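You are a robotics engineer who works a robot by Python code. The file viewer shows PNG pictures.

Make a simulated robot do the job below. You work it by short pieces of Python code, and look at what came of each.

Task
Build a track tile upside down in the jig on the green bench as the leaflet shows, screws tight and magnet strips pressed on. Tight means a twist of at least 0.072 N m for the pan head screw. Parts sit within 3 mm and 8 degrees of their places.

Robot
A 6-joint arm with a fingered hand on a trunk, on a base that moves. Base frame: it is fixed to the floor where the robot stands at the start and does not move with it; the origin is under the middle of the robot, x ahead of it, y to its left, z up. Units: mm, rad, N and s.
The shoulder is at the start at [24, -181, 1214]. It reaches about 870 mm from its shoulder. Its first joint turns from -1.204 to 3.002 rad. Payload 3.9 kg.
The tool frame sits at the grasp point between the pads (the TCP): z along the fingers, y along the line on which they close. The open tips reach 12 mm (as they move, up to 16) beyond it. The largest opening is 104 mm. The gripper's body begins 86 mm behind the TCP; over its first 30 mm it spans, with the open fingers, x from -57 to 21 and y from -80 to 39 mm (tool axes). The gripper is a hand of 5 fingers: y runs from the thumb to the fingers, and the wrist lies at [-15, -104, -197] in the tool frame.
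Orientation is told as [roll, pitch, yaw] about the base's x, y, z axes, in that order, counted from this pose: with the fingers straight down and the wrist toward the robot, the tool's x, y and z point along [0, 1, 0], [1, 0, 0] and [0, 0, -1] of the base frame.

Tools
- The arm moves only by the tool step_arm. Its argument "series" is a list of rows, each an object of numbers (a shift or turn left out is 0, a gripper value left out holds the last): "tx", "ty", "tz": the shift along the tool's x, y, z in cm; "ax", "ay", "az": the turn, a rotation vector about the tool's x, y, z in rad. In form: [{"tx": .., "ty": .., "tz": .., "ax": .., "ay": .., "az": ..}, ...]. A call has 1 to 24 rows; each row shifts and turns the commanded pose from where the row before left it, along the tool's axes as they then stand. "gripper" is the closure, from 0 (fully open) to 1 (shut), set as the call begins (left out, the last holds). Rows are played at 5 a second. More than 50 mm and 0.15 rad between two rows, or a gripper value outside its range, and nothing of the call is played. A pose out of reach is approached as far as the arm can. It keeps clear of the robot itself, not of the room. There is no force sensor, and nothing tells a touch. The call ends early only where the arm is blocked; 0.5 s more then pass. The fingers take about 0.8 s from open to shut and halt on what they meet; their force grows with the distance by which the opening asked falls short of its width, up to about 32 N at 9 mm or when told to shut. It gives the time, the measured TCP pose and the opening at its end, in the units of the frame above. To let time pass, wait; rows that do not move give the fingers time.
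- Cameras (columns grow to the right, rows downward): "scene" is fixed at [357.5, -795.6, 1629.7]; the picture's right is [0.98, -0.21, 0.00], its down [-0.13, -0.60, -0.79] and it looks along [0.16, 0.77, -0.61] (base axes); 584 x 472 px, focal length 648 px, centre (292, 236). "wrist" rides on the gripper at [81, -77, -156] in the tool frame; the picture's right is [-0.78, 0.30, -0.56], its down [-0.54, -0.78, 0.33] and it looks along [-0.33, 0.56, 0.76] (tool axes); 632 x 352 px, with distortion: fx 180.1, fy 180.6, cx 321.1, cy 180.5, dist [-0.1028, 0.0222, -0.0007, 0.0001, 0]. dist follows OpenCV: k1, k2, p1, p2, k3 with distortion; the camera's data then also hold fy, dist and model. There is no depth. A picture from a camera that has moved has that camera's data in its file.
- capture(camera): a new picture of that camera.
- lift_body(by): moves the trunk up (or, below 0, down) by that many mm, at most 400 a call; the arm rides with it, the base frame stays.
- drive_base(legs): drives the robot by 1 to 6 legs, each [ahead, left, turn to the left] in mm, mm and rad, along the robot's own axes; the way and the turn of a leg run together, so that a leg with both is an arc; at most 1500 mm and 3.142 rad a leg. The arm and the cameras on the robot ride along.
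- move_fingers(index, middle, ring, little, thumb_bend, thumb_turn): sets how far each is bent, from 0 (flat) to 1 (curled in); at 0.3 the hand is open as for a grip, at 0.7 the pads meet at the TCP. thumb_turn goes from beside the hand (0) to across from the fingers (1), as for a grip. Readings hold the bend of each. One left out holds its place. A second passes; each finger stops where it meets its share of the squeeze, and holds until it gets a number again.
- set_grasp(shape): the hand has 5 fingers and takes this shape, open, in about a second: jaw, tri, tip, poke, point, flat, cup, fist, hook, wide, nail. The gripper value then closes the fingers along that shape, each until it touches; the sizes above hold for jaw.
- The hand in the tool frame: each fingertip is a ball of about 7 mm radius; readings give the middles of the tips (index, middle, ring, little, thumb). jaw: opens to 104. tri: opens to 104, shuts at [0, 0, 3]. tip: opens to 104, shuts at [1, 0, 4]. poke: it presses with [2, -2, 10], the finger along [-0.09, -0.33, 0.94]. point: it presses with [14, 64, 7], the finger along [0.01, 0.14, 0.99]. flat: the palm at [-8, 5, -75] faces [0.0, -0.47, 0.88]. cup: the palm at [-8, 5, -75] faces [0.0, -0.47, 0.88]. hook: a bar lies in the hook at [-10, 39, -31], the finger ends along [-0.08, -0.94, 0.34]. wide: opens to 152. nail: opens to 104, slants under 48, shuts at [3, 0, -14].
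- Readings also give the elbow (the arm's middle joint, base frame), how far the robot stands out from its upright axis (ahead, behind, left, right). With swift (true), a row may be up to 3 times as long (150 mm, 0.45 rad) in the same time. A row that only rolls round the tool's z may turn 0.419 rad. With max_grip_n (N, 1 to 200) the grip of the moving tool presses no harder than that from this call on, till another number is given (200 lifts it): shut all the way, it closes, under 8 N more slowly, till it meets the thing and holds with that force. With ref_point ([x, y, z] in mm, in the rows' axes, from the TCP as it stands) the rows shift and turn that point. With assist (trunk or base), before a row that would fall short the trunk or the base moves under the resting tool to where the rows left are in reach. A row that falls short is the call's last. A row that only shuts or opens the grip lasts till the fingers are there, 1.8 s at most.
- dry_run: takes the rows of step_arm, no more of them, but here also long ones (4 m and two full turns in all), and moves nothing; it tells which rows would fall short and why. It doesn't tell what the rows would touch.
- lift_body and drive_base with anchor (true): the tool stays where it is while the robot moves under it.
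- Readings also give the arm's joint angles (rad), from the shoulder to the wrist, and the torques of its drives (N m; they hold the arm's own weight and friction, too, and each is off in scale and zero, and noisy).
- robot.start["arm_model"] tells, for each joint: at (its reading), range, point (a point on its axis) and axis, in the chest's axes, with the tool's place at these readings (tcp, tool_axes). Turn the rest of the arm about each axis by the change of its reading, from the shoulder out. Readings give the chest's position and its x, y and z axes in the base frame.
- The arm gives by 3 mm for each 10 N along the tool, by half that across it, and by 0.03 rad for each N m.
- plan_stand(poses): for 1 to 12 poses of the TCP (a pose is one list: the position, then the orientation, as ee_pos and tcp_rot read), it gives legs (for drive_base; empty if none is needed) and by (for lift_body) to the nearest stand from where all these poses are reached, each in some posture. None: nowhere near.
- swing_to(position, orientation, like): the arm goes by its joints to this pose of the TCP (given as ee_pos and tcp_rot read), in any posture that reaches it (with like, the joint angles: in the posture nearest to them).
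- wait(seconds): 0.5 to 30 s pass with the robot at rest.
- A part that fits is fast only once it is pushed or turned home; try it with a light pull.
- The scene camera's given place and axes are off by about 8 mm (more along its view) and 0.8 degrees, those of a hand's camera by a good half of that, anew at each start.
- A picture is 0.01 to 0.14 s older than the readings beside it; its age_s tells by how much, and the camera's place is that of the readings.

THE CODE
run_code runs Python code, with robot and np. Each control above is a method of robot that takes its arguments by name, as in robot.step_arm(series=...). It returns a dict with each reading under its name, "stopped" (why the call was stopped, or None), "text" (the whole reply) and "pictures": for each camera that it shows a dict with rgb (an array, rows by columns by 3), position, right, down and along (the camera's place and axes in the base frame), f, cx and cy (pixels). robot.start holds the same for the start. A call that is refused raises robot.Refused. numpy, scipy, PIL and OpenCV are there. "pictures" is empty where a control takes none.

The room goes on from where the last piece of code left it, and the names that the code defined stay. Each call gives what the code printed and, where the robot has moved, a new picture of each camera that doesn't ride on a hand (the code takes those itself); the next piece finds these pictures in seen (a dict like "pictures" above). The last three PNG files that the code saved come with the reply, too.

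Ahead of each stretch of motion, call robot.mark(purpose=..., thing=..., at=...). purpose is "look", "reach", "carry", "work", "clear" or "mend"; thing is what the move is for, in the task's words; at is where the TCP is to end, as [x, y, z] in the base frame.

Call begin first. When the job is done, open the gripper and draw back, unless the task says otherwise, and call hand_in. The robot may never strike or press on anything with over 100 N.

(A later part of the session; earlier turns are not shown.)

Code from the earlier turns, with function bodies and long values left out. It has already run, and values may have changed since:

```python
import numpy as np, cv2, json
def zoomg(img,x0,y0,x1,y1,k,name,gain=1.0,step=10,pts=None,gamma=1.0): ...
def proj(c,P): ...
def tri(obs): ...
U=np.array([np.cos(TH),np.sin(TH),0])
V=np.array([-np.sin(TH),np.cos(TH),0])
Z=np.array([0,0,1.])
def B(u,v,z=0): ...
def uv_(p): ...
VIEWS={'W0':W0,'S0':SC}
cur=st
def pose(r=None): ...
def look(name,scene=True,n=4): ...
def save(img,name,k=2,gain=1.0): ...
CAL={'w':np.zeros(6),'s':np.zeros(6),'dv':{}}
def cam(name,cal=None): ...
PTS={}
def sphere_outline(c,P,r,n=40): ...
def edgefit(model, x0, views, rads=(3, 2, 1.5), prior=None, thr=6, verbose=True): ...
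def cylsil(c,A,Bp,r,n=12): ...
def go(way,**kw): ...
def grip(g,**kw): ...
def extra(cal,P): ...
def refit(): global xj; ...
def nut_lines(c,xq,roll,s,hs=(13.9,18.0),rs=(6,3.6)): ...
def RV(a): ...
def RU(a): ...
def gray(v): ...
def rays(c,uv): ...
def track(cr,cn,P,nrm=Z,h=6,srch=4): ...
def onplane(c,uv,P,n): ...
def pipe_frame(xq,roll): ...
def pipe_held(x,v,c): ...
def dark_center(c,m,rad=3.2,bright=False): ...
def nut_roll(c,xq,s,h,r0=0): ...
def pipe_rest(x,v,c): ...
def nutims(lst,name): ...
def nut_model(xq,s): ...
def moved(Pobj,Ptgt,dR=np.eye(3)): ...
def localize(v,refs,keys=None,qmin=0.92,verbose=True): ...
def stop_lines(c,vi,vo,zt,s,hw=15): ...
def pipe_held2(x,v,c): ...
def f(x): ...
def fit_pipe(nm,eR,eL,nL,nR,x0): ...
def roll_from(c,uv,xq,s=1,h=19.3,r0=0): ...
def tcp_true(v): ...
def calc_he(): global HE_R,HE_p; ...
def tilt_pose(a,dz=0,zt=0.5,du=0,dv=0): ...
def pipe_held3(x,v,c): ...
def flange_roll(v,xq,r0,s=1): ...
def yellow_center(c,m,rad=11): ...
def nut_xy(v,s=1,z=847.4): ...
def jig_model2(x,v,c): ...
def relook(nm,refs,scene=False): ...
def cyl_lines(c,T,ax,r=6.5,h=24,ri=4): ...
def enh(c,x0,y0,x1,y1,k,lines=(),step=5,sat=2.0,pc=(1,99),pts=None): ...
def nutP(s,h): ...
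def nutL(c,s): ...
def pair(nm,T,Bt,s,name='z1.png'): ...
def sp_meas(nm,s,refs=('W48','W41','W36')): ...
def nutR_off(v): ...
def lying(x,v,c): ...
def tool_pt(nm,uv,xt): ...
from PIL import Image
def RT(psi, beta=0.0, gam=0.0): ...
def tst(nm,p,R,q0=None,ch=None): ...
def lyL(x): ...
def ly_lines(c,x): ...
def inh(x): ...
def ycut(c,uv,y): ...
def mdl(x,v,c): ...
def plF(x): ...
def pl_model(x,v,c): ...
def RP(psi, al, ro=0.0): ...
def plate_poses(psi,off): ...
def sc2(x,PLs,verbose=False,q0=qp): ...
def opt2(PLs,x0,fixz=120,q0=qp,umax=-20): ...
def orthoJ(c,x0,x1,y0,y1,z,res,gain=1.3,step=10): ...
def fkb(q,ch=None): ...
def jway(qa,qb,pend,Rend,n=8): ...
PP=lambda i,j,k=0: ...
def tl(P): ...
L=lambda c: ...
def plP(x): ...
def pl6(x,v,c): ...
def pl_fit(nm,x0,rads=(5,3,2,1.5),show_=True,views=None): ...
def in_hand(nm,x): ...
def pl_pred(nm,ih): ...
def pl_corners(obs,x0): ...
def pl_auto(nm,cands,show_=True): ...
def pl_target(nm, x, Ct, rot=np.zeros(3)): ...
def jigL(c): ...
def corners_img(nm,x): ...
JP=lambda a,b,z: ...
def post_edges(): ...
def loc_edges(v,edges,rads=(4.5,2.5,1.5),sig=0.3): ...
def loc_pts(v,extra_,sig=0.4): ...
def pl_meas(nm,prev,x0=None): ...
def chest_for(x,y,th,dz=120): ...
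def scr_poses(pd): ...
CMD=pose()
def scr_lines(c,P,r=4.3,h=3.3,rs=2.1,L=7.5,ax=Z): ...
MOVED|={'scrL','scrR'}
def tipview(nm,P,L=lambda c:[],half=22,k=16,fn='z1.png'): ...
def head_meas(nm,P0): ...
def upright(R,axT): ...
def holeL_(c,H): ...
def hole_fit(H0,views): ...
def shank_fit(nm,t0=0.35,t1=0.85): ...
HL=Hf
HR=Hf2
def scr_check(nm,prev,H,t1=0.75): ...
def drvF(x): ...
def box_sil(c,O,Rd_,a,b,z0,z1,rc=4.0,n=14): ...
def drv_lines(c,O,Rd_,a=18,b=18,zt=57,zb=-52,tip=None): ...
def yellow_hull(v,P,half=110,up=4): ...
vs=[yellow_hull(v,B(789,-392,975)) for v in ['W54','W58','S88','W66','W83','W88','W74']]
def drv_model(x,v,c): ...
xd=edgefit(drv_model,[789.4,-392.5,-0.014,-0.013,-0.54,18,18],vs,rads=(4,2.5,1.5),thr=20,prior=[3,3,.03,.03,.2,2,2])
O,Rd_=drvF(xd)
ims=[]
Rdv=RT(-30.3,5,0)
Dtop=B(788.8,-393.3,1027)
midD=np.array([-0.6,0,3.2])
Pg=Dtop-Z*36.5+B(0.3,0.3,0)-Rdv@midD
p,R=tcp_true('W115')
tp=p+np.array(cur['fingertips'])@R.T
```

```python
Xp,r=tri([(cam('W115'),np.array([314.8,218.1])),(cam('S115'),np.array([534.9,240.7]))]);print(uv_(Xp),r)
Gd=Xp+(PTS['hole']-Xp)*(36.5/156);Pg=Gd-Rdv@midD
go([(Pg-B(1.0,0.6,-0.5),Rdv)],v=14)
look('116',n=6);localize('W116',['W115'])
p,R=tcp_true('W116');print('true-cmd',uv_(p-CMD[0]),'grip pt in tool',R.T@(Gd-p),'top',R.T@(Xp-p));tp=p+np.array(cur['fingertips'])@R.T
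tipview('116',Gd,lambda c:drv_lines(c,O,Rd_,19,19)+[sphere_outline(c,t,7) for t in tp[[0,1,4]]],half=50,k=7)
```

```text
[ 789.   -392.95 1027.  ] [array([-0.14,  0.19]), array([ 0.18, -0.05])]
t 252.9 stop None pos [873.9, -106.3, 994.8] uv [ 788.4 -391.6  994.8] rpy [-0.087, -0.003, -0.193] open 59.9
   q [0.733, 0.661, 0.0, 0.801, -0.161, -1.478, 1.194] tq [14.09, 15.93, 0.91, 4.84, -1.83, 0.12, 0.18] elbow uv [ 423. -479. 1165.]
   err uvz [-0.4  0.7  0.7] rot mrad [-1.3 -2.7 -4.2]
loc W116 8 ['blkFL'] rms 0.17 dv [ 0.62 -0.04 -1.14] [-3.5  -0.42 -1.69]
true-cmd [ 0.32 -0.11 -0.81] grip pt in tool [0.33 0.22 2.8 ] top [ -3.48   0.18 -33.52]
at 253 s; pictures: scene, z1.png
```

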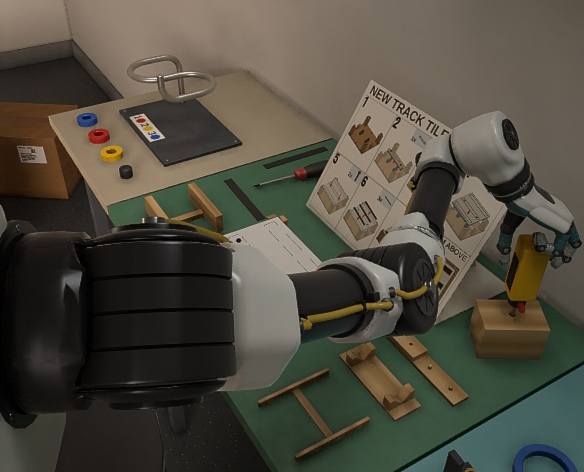

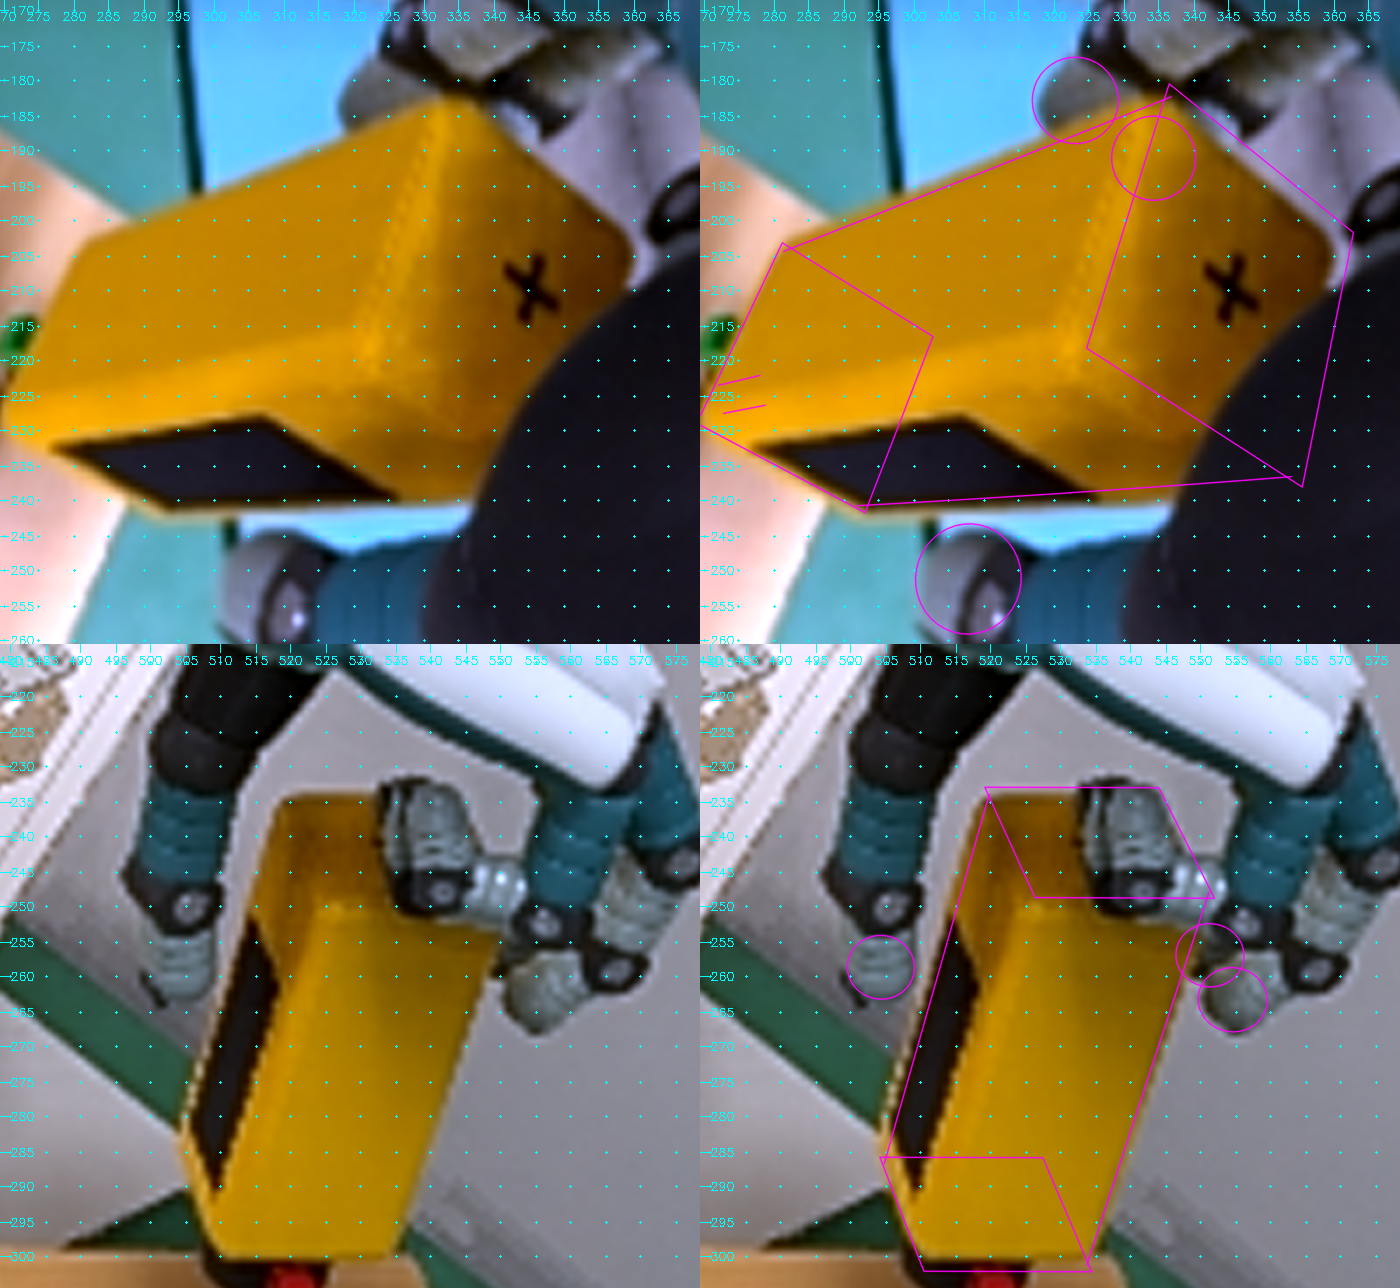

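```python
grip(0.74,max_grip_n=22,n=4)
look('117',n=4);localize('W117',['W116'],verbose=False)
robot.mark(purpose='carry',thing='power driver',at=[float(x) for x in HR+Z*165])
go([(CMD[0]+Z*35+B(-0.4,-0.4,0),CMD[1])],v=9)
print(cur['fingertips'])
look('118',n=6);localize('W118',['W116','W115'],verbose=False)
out=[]
for nm in ('117','118'):
    cw,cs=cam('W'+nm),cam('S'+nm)
    out.append(np.concatenate([enh(cw,245,170,365,260,6,sat=1.2,step=10),enh(cs,470,210,584,340,720/114,sat=1.1,step=10)[:820,:720]],0))
Image.fromarray(np.concatenate(out,1)).save('z1.png')
```

```text
t 254.4 stop None pos [875.4, -107.5, 993.4] uv [ 789.4 -393.3  993.4] rpy [-0.089, -0.001, -0.193] open 35.0
   q [0.731, 0.661, 0.0, 0.799, -0.161, -1.478, 1.194] tq [14.78, 16.48, 0.88, 5.02, -2.23, 0.2, 0.15] elbow uv [ 423. -479. 1165.]
   tips [[9.5, 25.5, 4.7], [-8.1, 25.0, 3.2], [-24.8, -6.9, -62.9], [-36.5, -7.0, -67.7], [0.3, -25.6, 3.2]] [0.56, 0.57, 1.0, 1.0, 0.55, 1.0]
t 256.1 stop None pos [874.8, -106.1, 1027.5] uv [ 789.3 -391.8 1027.5] rpy [-0.089, -0.001, -0.191] open 34.9
   q [0.754, 0.684, 0.0, 0.873, -0.15, -1.562, 1.155] tq [15.95, 17.64, 0.94, 5.68, -2.58, 0.33, 0.13] elbow uv [ 429. -481. 1172.]
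   err uvz [ 0.9  1.  -1.6] rot mrad [-2.   0.  -2.2]
[[9.5, 25.5, 4.7], [-8.1, 25.0, 3.2], [-24.7, -3.9, -66.3], [-36.9, -5.4, -69.5], [0.3, -25.6, 3.2]]
at 256 s; pictures: scene, z1.png
```

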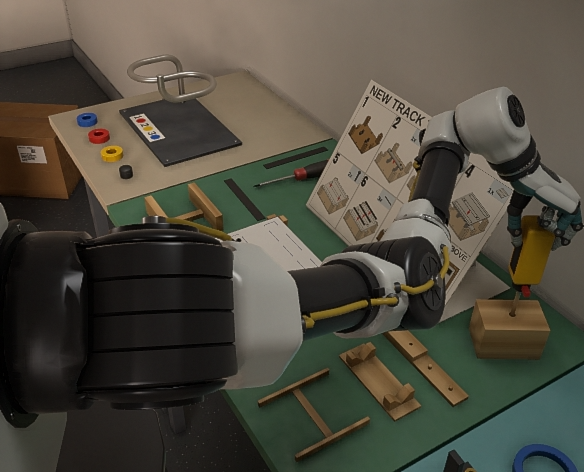

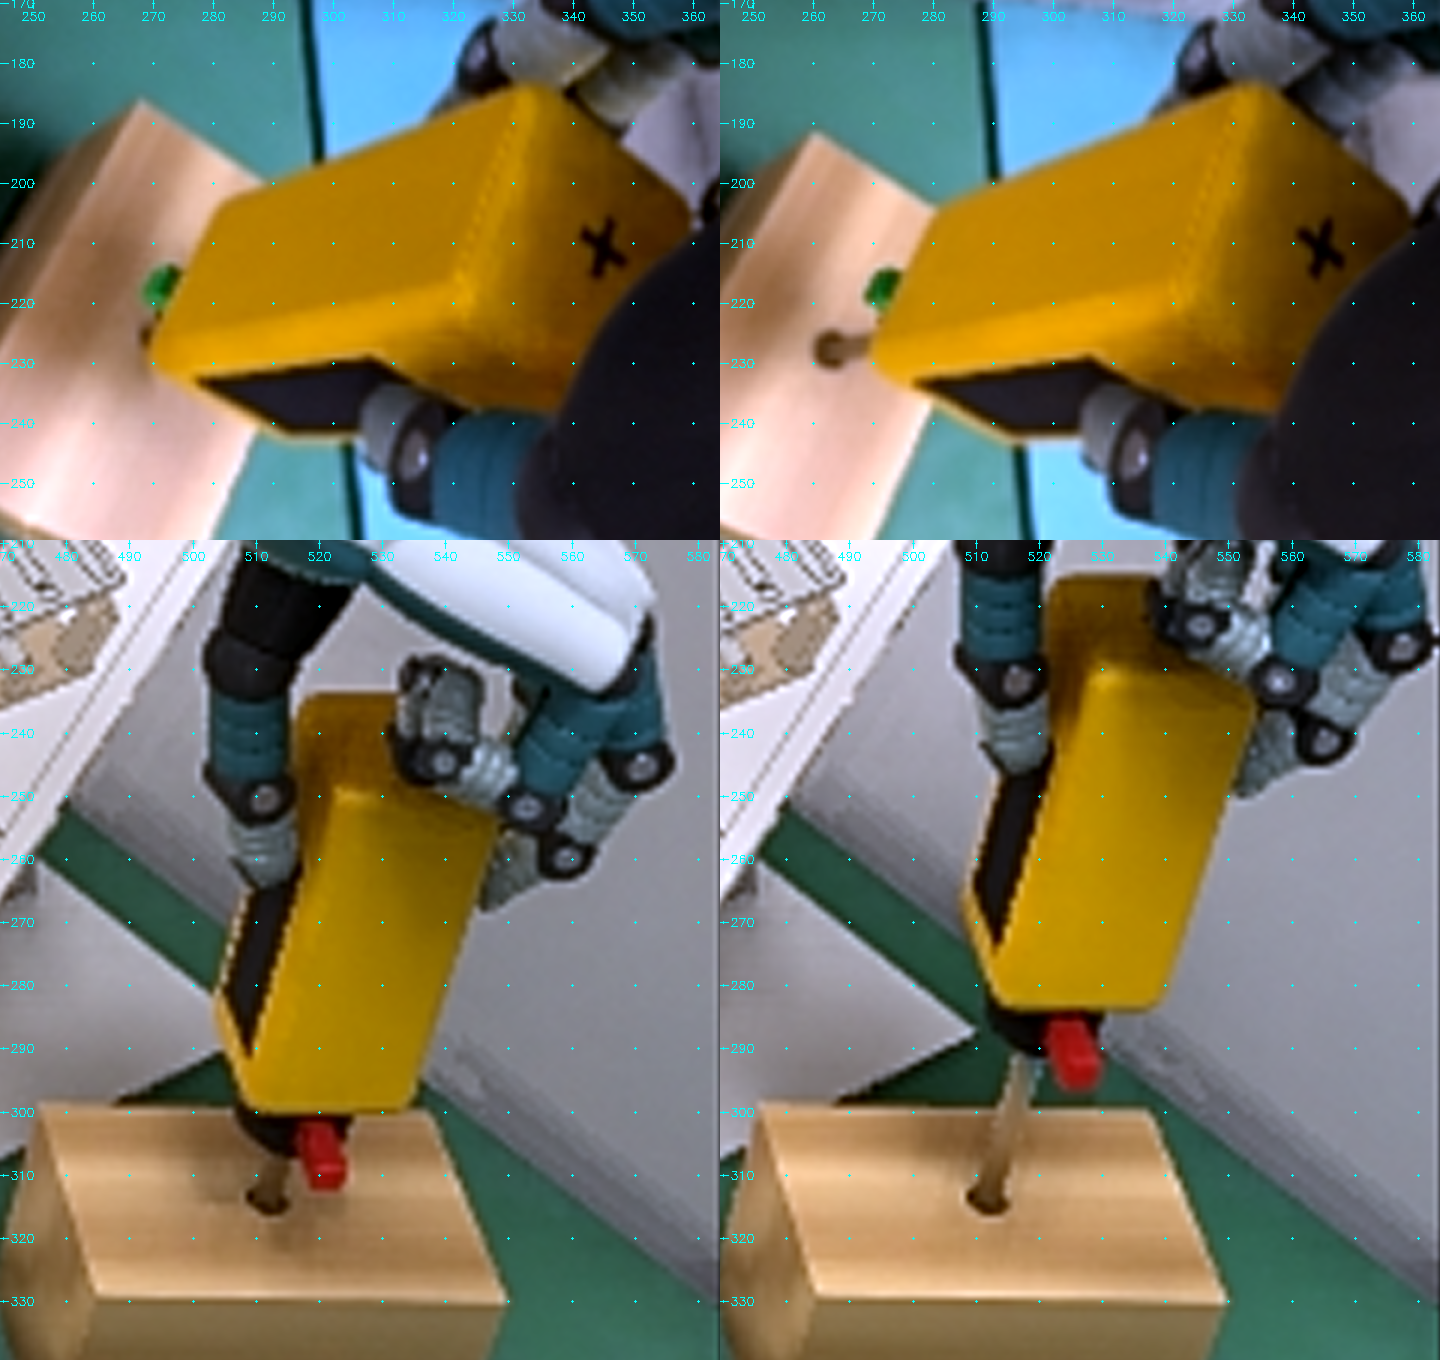

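```python
import inspect
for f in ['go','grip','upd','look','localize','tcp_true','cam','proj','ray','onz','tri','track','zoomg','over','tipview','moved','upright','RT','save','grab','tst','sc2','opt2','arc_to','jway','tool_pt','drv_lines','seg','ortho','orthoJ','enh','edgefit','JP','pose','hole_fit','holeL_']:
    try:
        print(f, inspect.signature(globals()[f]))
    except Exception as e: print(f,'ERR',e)
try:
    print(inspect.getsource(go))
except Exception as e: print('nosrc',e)
print(cur.keys())
print(pose(), CMD)
print(list(VIEWS.keys())[-12:])
print(MOVED)
```

```text
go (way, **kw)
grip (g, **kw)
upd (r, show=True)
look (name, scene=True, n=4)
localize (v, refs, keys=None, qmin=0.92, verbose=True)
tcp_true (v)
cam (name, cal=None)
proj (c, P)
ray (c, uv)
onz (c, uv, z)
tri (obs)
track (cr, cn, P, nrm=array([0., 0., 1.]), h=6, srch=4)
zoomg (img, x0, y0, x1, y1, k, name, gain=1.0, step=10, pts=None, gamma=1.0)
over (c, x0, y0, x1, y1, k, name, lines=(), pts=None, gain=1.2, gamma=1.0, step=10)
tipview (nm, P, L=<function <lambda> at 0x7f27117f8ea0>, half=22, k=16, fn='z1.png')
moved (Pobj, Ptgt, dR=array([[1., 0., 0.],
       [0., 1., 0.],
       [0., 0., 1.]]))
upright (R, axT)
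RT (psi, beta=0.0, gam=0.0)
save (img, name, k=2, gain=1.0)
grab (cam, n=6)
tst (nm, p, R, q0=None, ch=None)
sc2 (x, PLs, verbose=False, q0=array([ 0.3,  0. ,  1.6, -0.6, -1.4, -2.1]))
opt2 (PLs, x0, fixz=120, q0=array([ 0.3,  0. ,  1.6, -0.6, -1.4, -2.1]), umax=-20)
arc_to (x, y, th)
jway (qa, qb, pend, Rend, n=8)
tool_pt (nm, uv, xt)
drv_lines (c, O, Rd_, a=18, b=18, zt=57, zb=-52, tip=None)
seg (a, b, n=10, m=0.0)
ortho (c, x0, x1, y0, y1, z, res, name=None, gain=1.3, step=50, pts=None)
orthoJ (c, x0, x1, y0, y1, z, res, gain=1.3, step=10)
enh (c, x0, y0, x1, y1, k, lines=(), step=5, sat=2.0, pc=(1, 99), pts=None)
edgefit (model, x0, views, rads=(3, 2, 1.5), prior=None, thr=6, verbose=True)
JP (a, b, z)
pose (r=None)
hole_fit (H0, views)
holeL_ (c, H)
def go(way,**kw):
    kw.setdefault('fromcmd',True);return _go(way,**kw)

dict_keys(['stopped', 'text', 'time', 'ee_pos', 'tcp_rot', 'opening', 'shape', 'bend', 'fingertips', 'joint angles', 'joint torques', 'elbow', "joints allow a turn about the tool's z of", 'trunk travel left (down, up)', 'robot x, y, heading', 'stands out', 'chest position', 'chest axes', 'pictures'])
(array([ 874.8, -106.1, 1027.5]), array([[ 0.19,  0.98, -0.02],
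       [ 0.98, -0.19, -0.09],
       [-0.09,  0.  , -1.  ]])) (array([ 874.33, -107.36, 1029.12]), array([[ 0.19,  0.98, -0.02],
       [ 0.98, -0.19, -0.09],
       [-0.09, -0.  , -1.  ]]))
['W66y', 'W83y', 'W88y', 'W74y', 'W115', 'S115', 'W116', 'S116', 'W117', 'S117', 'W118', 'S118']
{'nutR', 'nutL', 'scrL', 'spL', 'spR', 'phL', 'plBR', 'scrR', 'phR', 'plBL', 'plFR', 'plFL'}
at 256 s; pictures: none, as the robot has not moved
```

```python
MOVED.add('drv')
robot.mark(purpose='carry',thing='power driver',at=list(CMD[0]+40*Z))
go([(CMD[0]+40*Z,CMD[1])],v=16)
look('119')
print(cur['opening'],cur['joint torques'])
save(VIEWS['W119']['rgb'],'z1.png',2,1.2)
c=cam('S119');m=proj(c,B(790.8,-391.2,930))[0];print(m)
zoomg(c,int(m[0])-60,int(m[1])-90,min(584,int(m[0])+60),int(m[1])+60,7,'z2.png',1.2)
zoomg(cam('W119'),230,195,310,265,12,'z3.png',1.3)
```

```text
t 257.5 stop None pos [874.1, -105.5, 1068.7] uv [ 788.9 -391.  1068.7] rpy [-0.087, -0.001, -0.193] open 34.9
   q [0.798, 0.707, 0.0, 0.929, -0.154, -1.646, 1.107] tq [15.58, 16.38, 0.95, 5.48, -2.43, 0.27, 0.16] elbow uv [ 433. -478. 1183.]
   err uvz [ 0.4  1.8 -0.4] rot mrad [-0.3 -1.  -4.2]
34.9 [15.58, 16.38, 0.95, 5.48, -2.43, 0.27, 0.16]
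[520.18 287.22]
at 257 s; pictures: scene, z1.png, z2.png, z3.png
```

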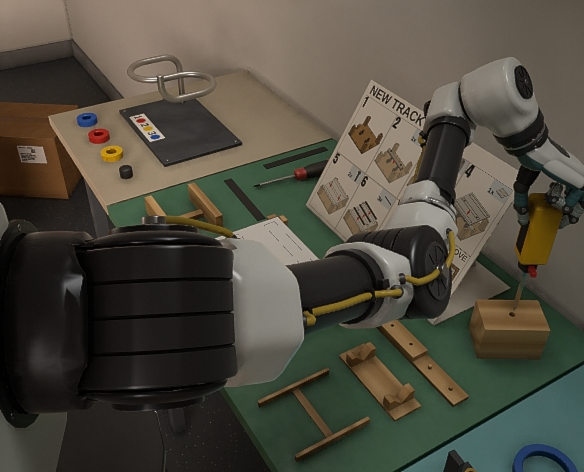

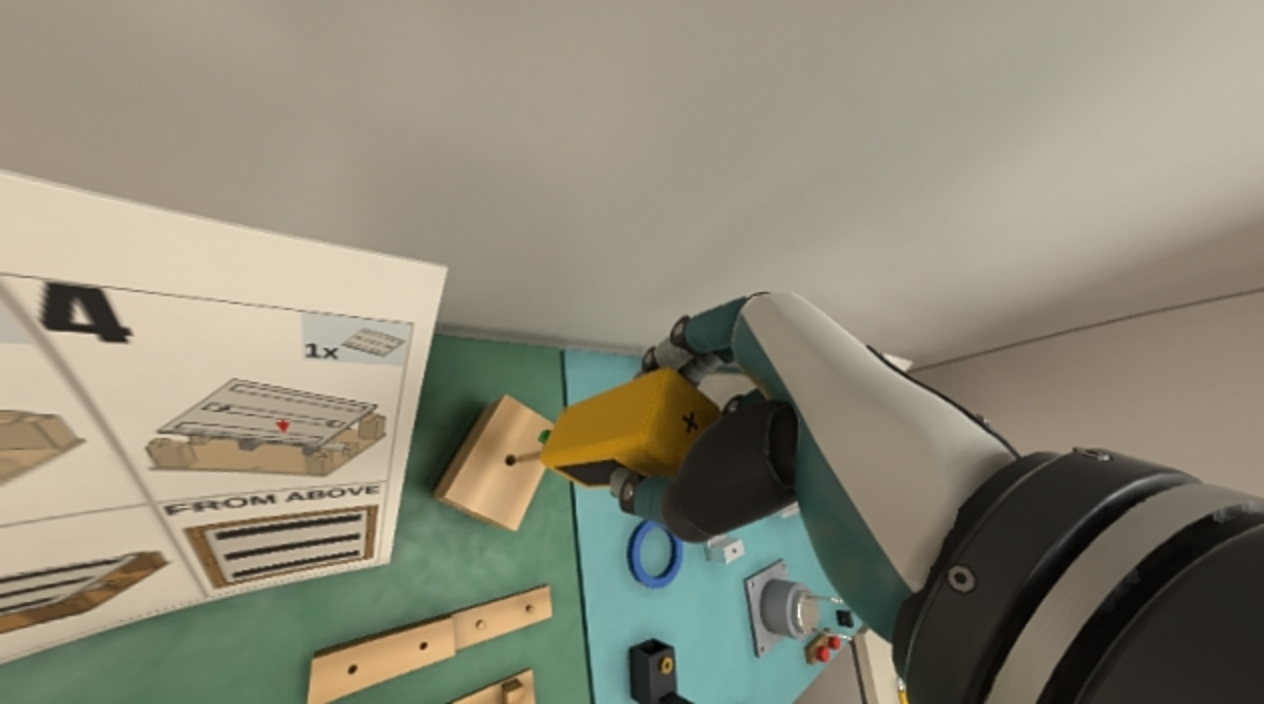

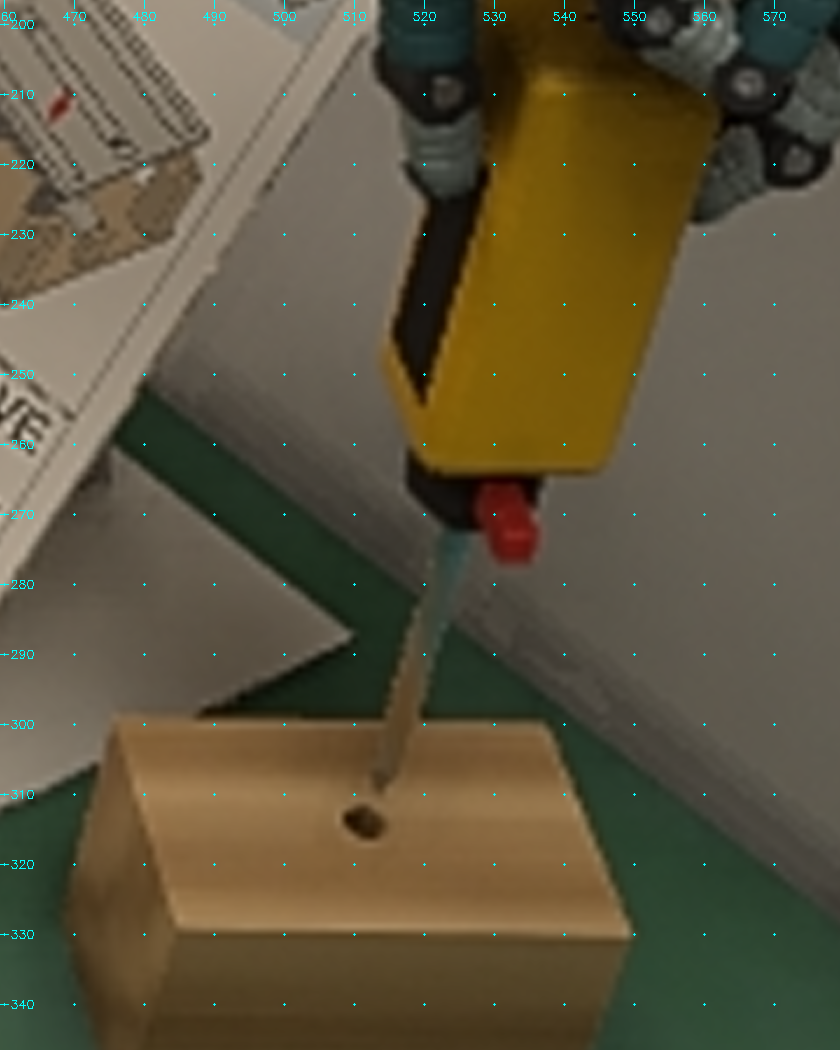

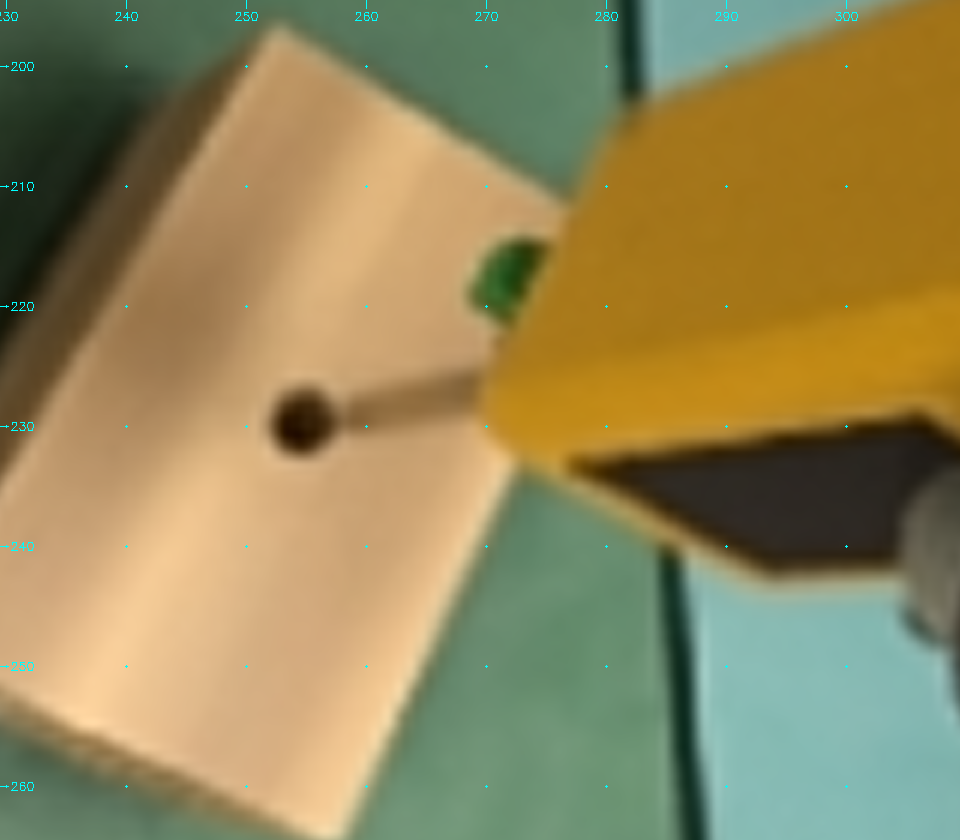

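```python
localize('W119',['W115','W116'])
cw,cs=cam('W119'),cam('S119')
Hb=B(790.8,-391.2,870.9)
print(proj(cw,Hb),proj(cs,Hb))
a=enh(cs,500,295,528,322,28,sat=1.3);b=enh(cw,248,216,276,243,28,sat=1.3)
Image.fromarray(np.concatenate([a,b],1)).save('z1.png')
```

```text
loc W119 12 ['blkFL', 'rkBL'] rms 0.11 dv [0.24 0.28 0.07] [-1.5  -2.36  0.07]
[[254.28 229.24]] [[511.94 313.6 ]]
at 257 s; pictures: z1.png
```

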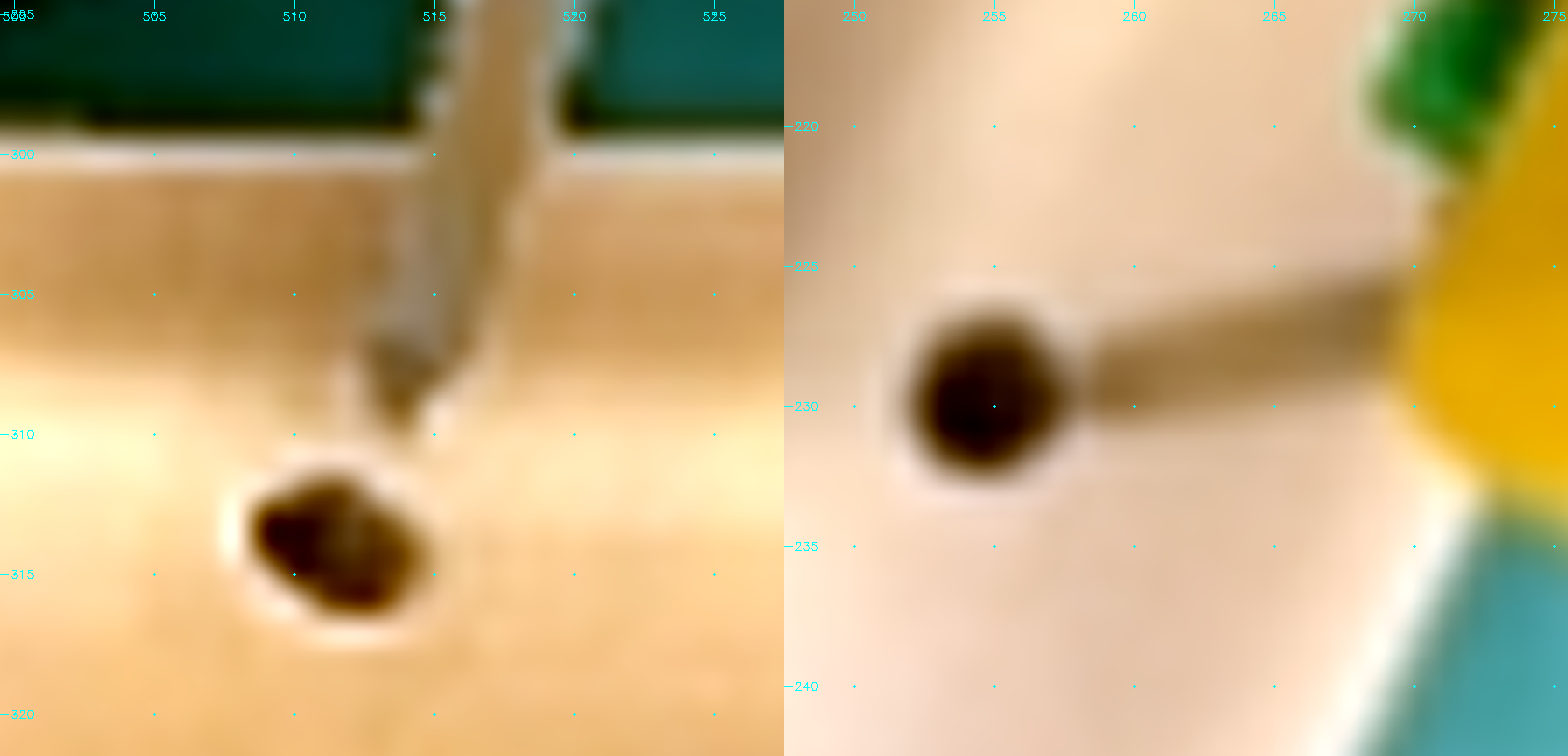

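```python
Ph,e=tri([(cs,(511.6,314.0)),(cw,(254.7,229.7))]);print('hole',uv_(Ph),e)
Pt,e=tri([(cs,(513.5,310.3)),(cw,(256.6,229.45))]);print('tip',uv_(Pt),e)
pt,Rt=tcp_true('W119');print(uv_(pt),uv_(pose()[0]))
print('tip in tool',Rt.T@(Pt-pt), 'meas', pose()[1].T@(Pt-pose()[0]))
# top + mark
c=cw
zoomg(cw,320,190,370,235,18,'z1.png',1.3,5)
zoomg(cs,510,255,545,285,24,'z2.png',1.6,5)
```

```text
hole [ 789.74 -391.77  871.  ] [array([ 0.15, -0.  ]), array([-0.09,  0.1 ])]
tip [ 789.82 -392.51  880.11] [array([-0.15,  0.01]), array([ 0.09, -0.1 ])]
[ 789.54 -392.38 1069.8 ] [ 788.88 -390.96 1068.7 ]
tip in tool [ 16.6   -0.44 188.97] meas [ 15.54   1.41 187.96]
at 257 s; pictures: z1.png, z2.png
```

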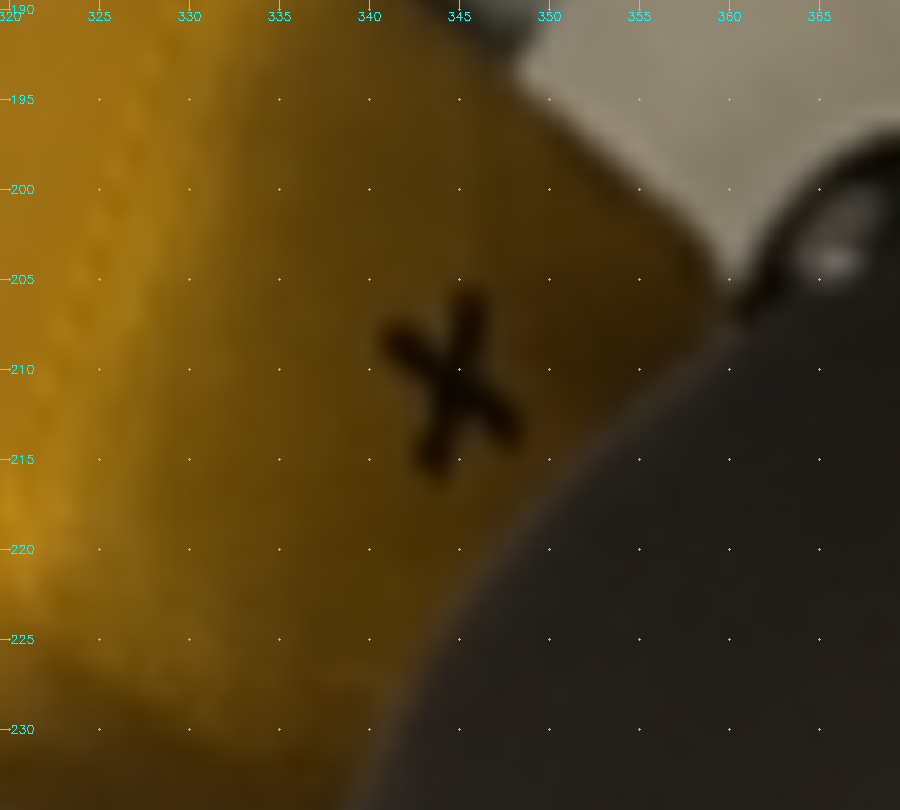

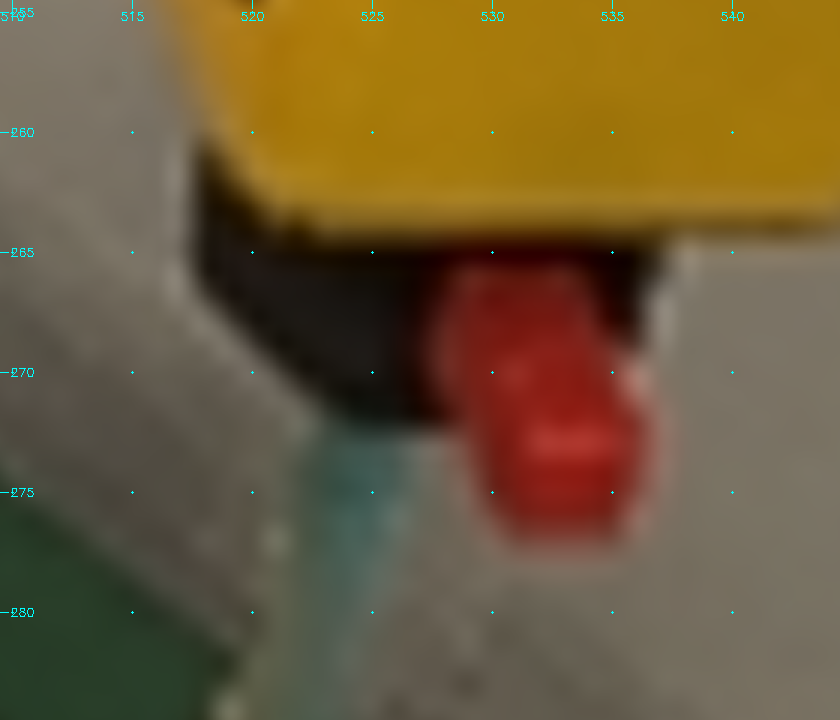

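```python
TIP=np.array([16.6,-0.4,189.0]);TOP=np.array([-3.5,0.2,-33.5]);AX=(TIP-TOP)/np.linalg.norm(TIP-TOP)
def axoff(P):
    q=Rt.T@(P-pt)-TOP;s=q@AX;return s,(q-s*AX)
for nm,c,uv in[('redtip',cs,(533.2,273.8)),('redbase',cs,(530.5,268)),('green',cw,(270.5,219.3)),('greenedge',cw,(268.5,219))]:
    P=onplane(c,uv,pt,Rt[:,1]);print(nm,axoff(P))
print(uv_(HL),uv_(HR))
for nm,H,psi in[('HL',HL,10),('HL',HL,0),('HL',HL,-10),('HL',HL,20),('HR',HR,0),('HR',HR,-10),('HR',HR,-20),('HR',HR,10)]:
    R=RT(psi,5.16,0);print(nm,psi,(R@AX).round(3))
    for dz in(0,30):
        tst(nm,H+dz*Z-R@TIP,R)
```

```text
redtip (np.float64(120.50356895617658), array([-25.55,   0.12,   2.31]))
redbase (np.float64(120.90498809485437), array([-11.83,   0.12,   1.07]))
green (np.float64(131.21479069937484), array([15.02,  0.15, -1.36]))
greenedge (np.float64(134.62573344920247), array([16.74,  0.16, -1.51]))
[479.48  -6.67 881.2 ] [ 480.93 -148.63  881.2 ]
HL 10 [-0. -0. -1.]
HL [ 480.   -6. 1071.] q [ 1.01 -0.15  0.81 -0.68 -1.55  0.96] e0.0 sv68 elbow [ 234. -281. 1188.] wrist [ 377.  -21. 1268.] cam [ 388.   74. 1219.]
HL [ 480.   -6. 1101.] q [ 1.05 -0.16  0.84 -0.68 -1.6   0.92] e0.0 sv70 elbow [ 236. -276. 1200.] wrist [ 377.  -21. 1298.] cam [ 388.   74. 1249.]
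HL 0 [-0. -0. -1.]
HL [ 480.   -6. 1071.] q [ 1.08 -0.16  0.65 -0.71 -1.59  1.16] e0.0 sv54 elbow [ 238. -271. 1211.] wrist [ 376.   -3. 1268.] cam [ 403.   88. 1219.]
HL [ 480.   -6. 1101.] q [ 1.12 -0.16  0.68 -0.71 -1.64  1.12] e0.0 sv56 elbow [ 239. -267. 1222.] wrist [ 376.   -3. 1298.] cam [ 403.   88. 1249.]
HL -10 [-0. -0. -1.]
HL [ 480.   -6. 1071.] q [ 1.2  -0.16  0.42 -0.71 -1.61  1.39] e0.0 sv33 elbow [ 243. -260. 1246.] wrist [ 378.   15. 1268.] cam [ 421.  100. 1219.]
HL [ 480.   -6. 1101.] q [ 1.22 -0.16  0.47 -0.71 -1.66  1.34] e0.0 sv36 elbow [ 243. -258. 1255.] wrist [ 378.   15. 1298.] cam [ 421.  100. 1249.]
HL 20 [-0. -0. -1.]
HL [ 480.   -6. 1071.] q [ 0.95 -0.14  0.94 -0.62 -1.5   0.77] e0.0 sv79 elbow [ 233. -291. 1171.] wrist [ 381.  -39. 1268.] cam [ 375.   57. 1219.]
HL [ 480.   -6. 1101.] q [ 0.99 -0.15  0.96 -0.62 -1.56  0.73] e0.0 sv81 elbow [ 236. -284. 1183.] wrist [ 381.  -39. 1298.] cam [ 375.   57. 1249.]
HR 0 [-0. -0. -1.]
HR [ 481. -148. 1071.] q [ 0.66 -0.08  1.49 -0.72 -1.85  0.82] e0.0 sv117 elbow [ 229. -351. 1096.] wrist [ 377. -145. 1268.] cam [ 404.  -53. 1219.]
HR [ 481. -148. 1101.] q [ 0.72 -0.08  1.5  -0.73 -1.91  0.78] e0.0 sv119 elbow [ 234. -340. 1109.] wrist [ 377. -145. 1298.] cam [ 404.  -53. 1249.]
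HR -10 [-0. -0. -1.]
HR [ 481. -148. 1071.] q [ 0.71 -0.08  1.4  -0.76 -1.91  0.98] e0.0 sv113 elbow [ 231. -342. 1107.] wrist [ 379. -127. 1268.] cam [ 422.  -42. 1219.]
HR [ 481. -148. 1101.] q [ 0.76 -0.08  1.41 -0.78 -1.96  0.94] e0.0 sv114 elbow [ 237. -331. 1119.] wrist [ 379. -127. 1298.] cam [ 422.  -42. 1249.]
HR -20 [-0.  0. -1.]
HR [ 481. -148. 1071.] q [ 0.75 -0.08  1.3  -0.79 -1.98  1.15] e0.0 sv107 elbow [ 236. -332. 1118.] wrist [ 385. -110. 1268.] cam [ 441.  -33. 1219.]
HR [ 481. -148. 1101.] q [ 0.8  -0.08  1.32 -0.81 -2.01  1.1 ] e5.5 sv108 elbow [ 241. -323. 1131.] wrist [ 385. -110. 1298.] cam [ 441.  -33. 1249.]
HR 10 [-0. -0. -1.]
HR [ 481. -148. 1071.] q [ 0.63 -0.06  1.57 -0.64 -1.8   0.67] e0.0 sv112 elbow [ 228. -362. 1088.] wrist [ 378. -163. 1268.] cam [ 389.  -68. 1219.]
HR [ 481. -148. 1101.] q [ 0.68 -0.06  1.59 -0.65 -1.86  0.63] e0.0 sv112 elbow [ 235. -349. 1101.] wrist [ 378. -163. 1298.] cam [ 389.  -68. 1249.]
at 257 s; pictures: none, as the robot has not moved
```

```python
REST=(CMD[0]-75*Z,CMD[1].copy());OUT=(CMD[0].copy(),CMD[1].copy())
print(uv_(REST[0]))
R_R=RT(0,5.16,0);R_m=RT(-26,5.16,0)
def tp(P,R): return (P-R@TIP,R)
way=[tp(B(772,-386,908),R_m),tp(HR+B(6,-5,0)+32*Z,R_R),tp(HR+13*Z,R_R)]
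go(way,v=35,dry=True)
```

```text
[ 788.47 -392.79  994.12]
[ 781. -390. 1082.] [ 0.78  0.72  0.99 -0.12 -1.68  1.07] e0.0 sv56 elbow [ 435. -484. 1181.]
[ 762. -377. 1098.] [ 0.74  0.72  1.13 -0.1  -1.76  1.04] e0.0 sv61 elbow [ 432. -489. 1173.]
[ 738. -358. 1098.] [ 0.7   0.68  1.23 -0.11 -1.81  1.04] e0.0 sv66 elbow [ 423. -486. 1160.]
[ 714. -338. 1099.] [ 0.68  0.63  1.32 -0.14 -1.86  1.03] e0.0 sv71 elbow [ 413. -479. 1149.]
[ 689. -318. 1099.] [ 0.67  0.58  1.38 -0.18 -1.9   1.01] e0.0 sv76 elbow [ 401. -468. 1139.]
[ 665. -298. 1100.] [ 0.66  0.51  1.44 -0.23 -1.93  0.99] e0.0 sv81 elbow [ 387. -455. 1129.]
[ 641. -278. 1100.] [ 0.67  0.44  1.48 -0.29 -1.95  0.96] e0.0 sv86 elbow [ 372. -440. 1121.]
[ 617. -259. 1101.] [ 0.67  0.37  1.51 -0.36 -1.96  0.92] e0.0 sv91 elbow [ 354. -424. 1115.]
[ 593. -239. 1101.] [ 0.68  0.29  1.53 -0.42 -1.97  0.89] e0.0 sv97 elbow [ 335. -407. 1110.]
[ 568. -219. 1101.] [ 0.69  0.21  1.54 -0.49 -1.97  0.85] e0.0 sv102 elbow [ 315. -390. 1107.]
[ 544. -199. 1102.] [ 0.7   0.13  1.54 -0.56 -1.96  0.82] e0.0 sv108 elbow [ 293. -375. 1105.]
[ 520. -180. 1102.] [ 0.71  0.05  1.53 -0.63 -1.94  0.8 ] e0.0 sv112 elbow [ 271. -360. 1106.]
[ 496. -160. 1103.] [ 0.72 -0.03  1.52 -0.69 -1.92  0.78] e0.0 sv116 elbow [ 248. -347. 1108.]
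[ 484. -150. 1093.] [ 0.7  -0.07  1.51 -0.72 -1.89  0.79] e0.0 sv118 elbow [ 235. -345. 1105.]
[ 481. -148. 1084.] [ 0.69 -0.08  1.5  -0.72 -1.88  0.81] e0.0 sv118 elbow [ 231. -347. 1102.]
15 every row is in reach
fingertips at the last pose, as now bent (base frame): [[524.0, 38.0, 1078.0], [530.0, 22.0, 1080.0], [506.0, 2.0, 1151.0], [509.0, -9.0, 1156.0], [479.0, 13.0, 1080.0]]
at 257 s; pictures: scene
```

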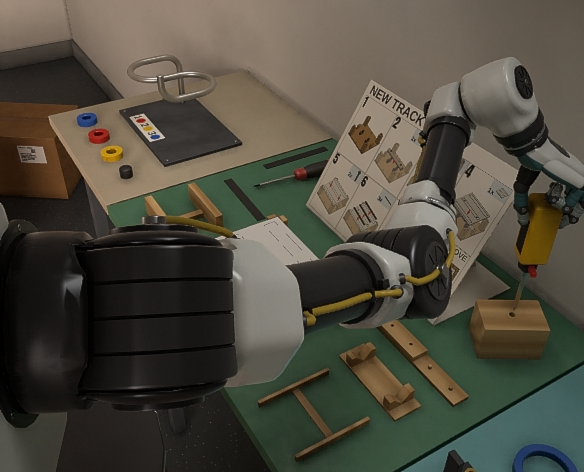

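```python
robot.mark(purpose='carry',thing='power driver to the right screw',at=list(way[-1][0]))
go(way,v=33)
look('120');localize('W120',['W110','W114','W100','W104'])
def bitL(nm):
    p,R=tcp_true('W'+nm);T=p+R@TIP;a=R@AX
    return T,a,(lambda c:[proj(c,k) for k in cylsil(c,T-a*5,T-a*40,3.1)]+[proj(c,np.array([T-a*5,T]))])
T,a,L=bitL('120');print('tip-HR',uv_(T-HR),'axis',uv_(a)*1000)
tipview('120',HR+6*Z,lambda c:L(c)+holeL_(c,HR))
save(VIEWS['W120']['rgb'],'z2.png',2,1.1)
```

```text
t 260.9 stop None pos [503.8, 21.8, 1082.6] uv [ 482.2 -147.5 1082.6] rpy [-0.095, 0.001, 0.337] open 34.5
   q [0.691, -0.082, 0.0, 1.492, -0.731, -1.878, 0.805] tq [17.66, 0.23, 0.89, 4.89, -2.19, 0.63, 0.23] elbow uv [ 228. -346. 1109.]
   err uvz [ 0.9  0.7 -1.3] rot mrad [-4.9  1.  -3. ]
loc W120 28 ['sAfl'] rms 0.05 dv [ 0.27 -0.32 -0.19] [-0.27 -0.55  0.31]
tip-HR [ 0.16 -0.37 12.63] axis [  -3.     -4.92 -999.98]
at 261 s; pictures: scene, z1.png, z2.png
```

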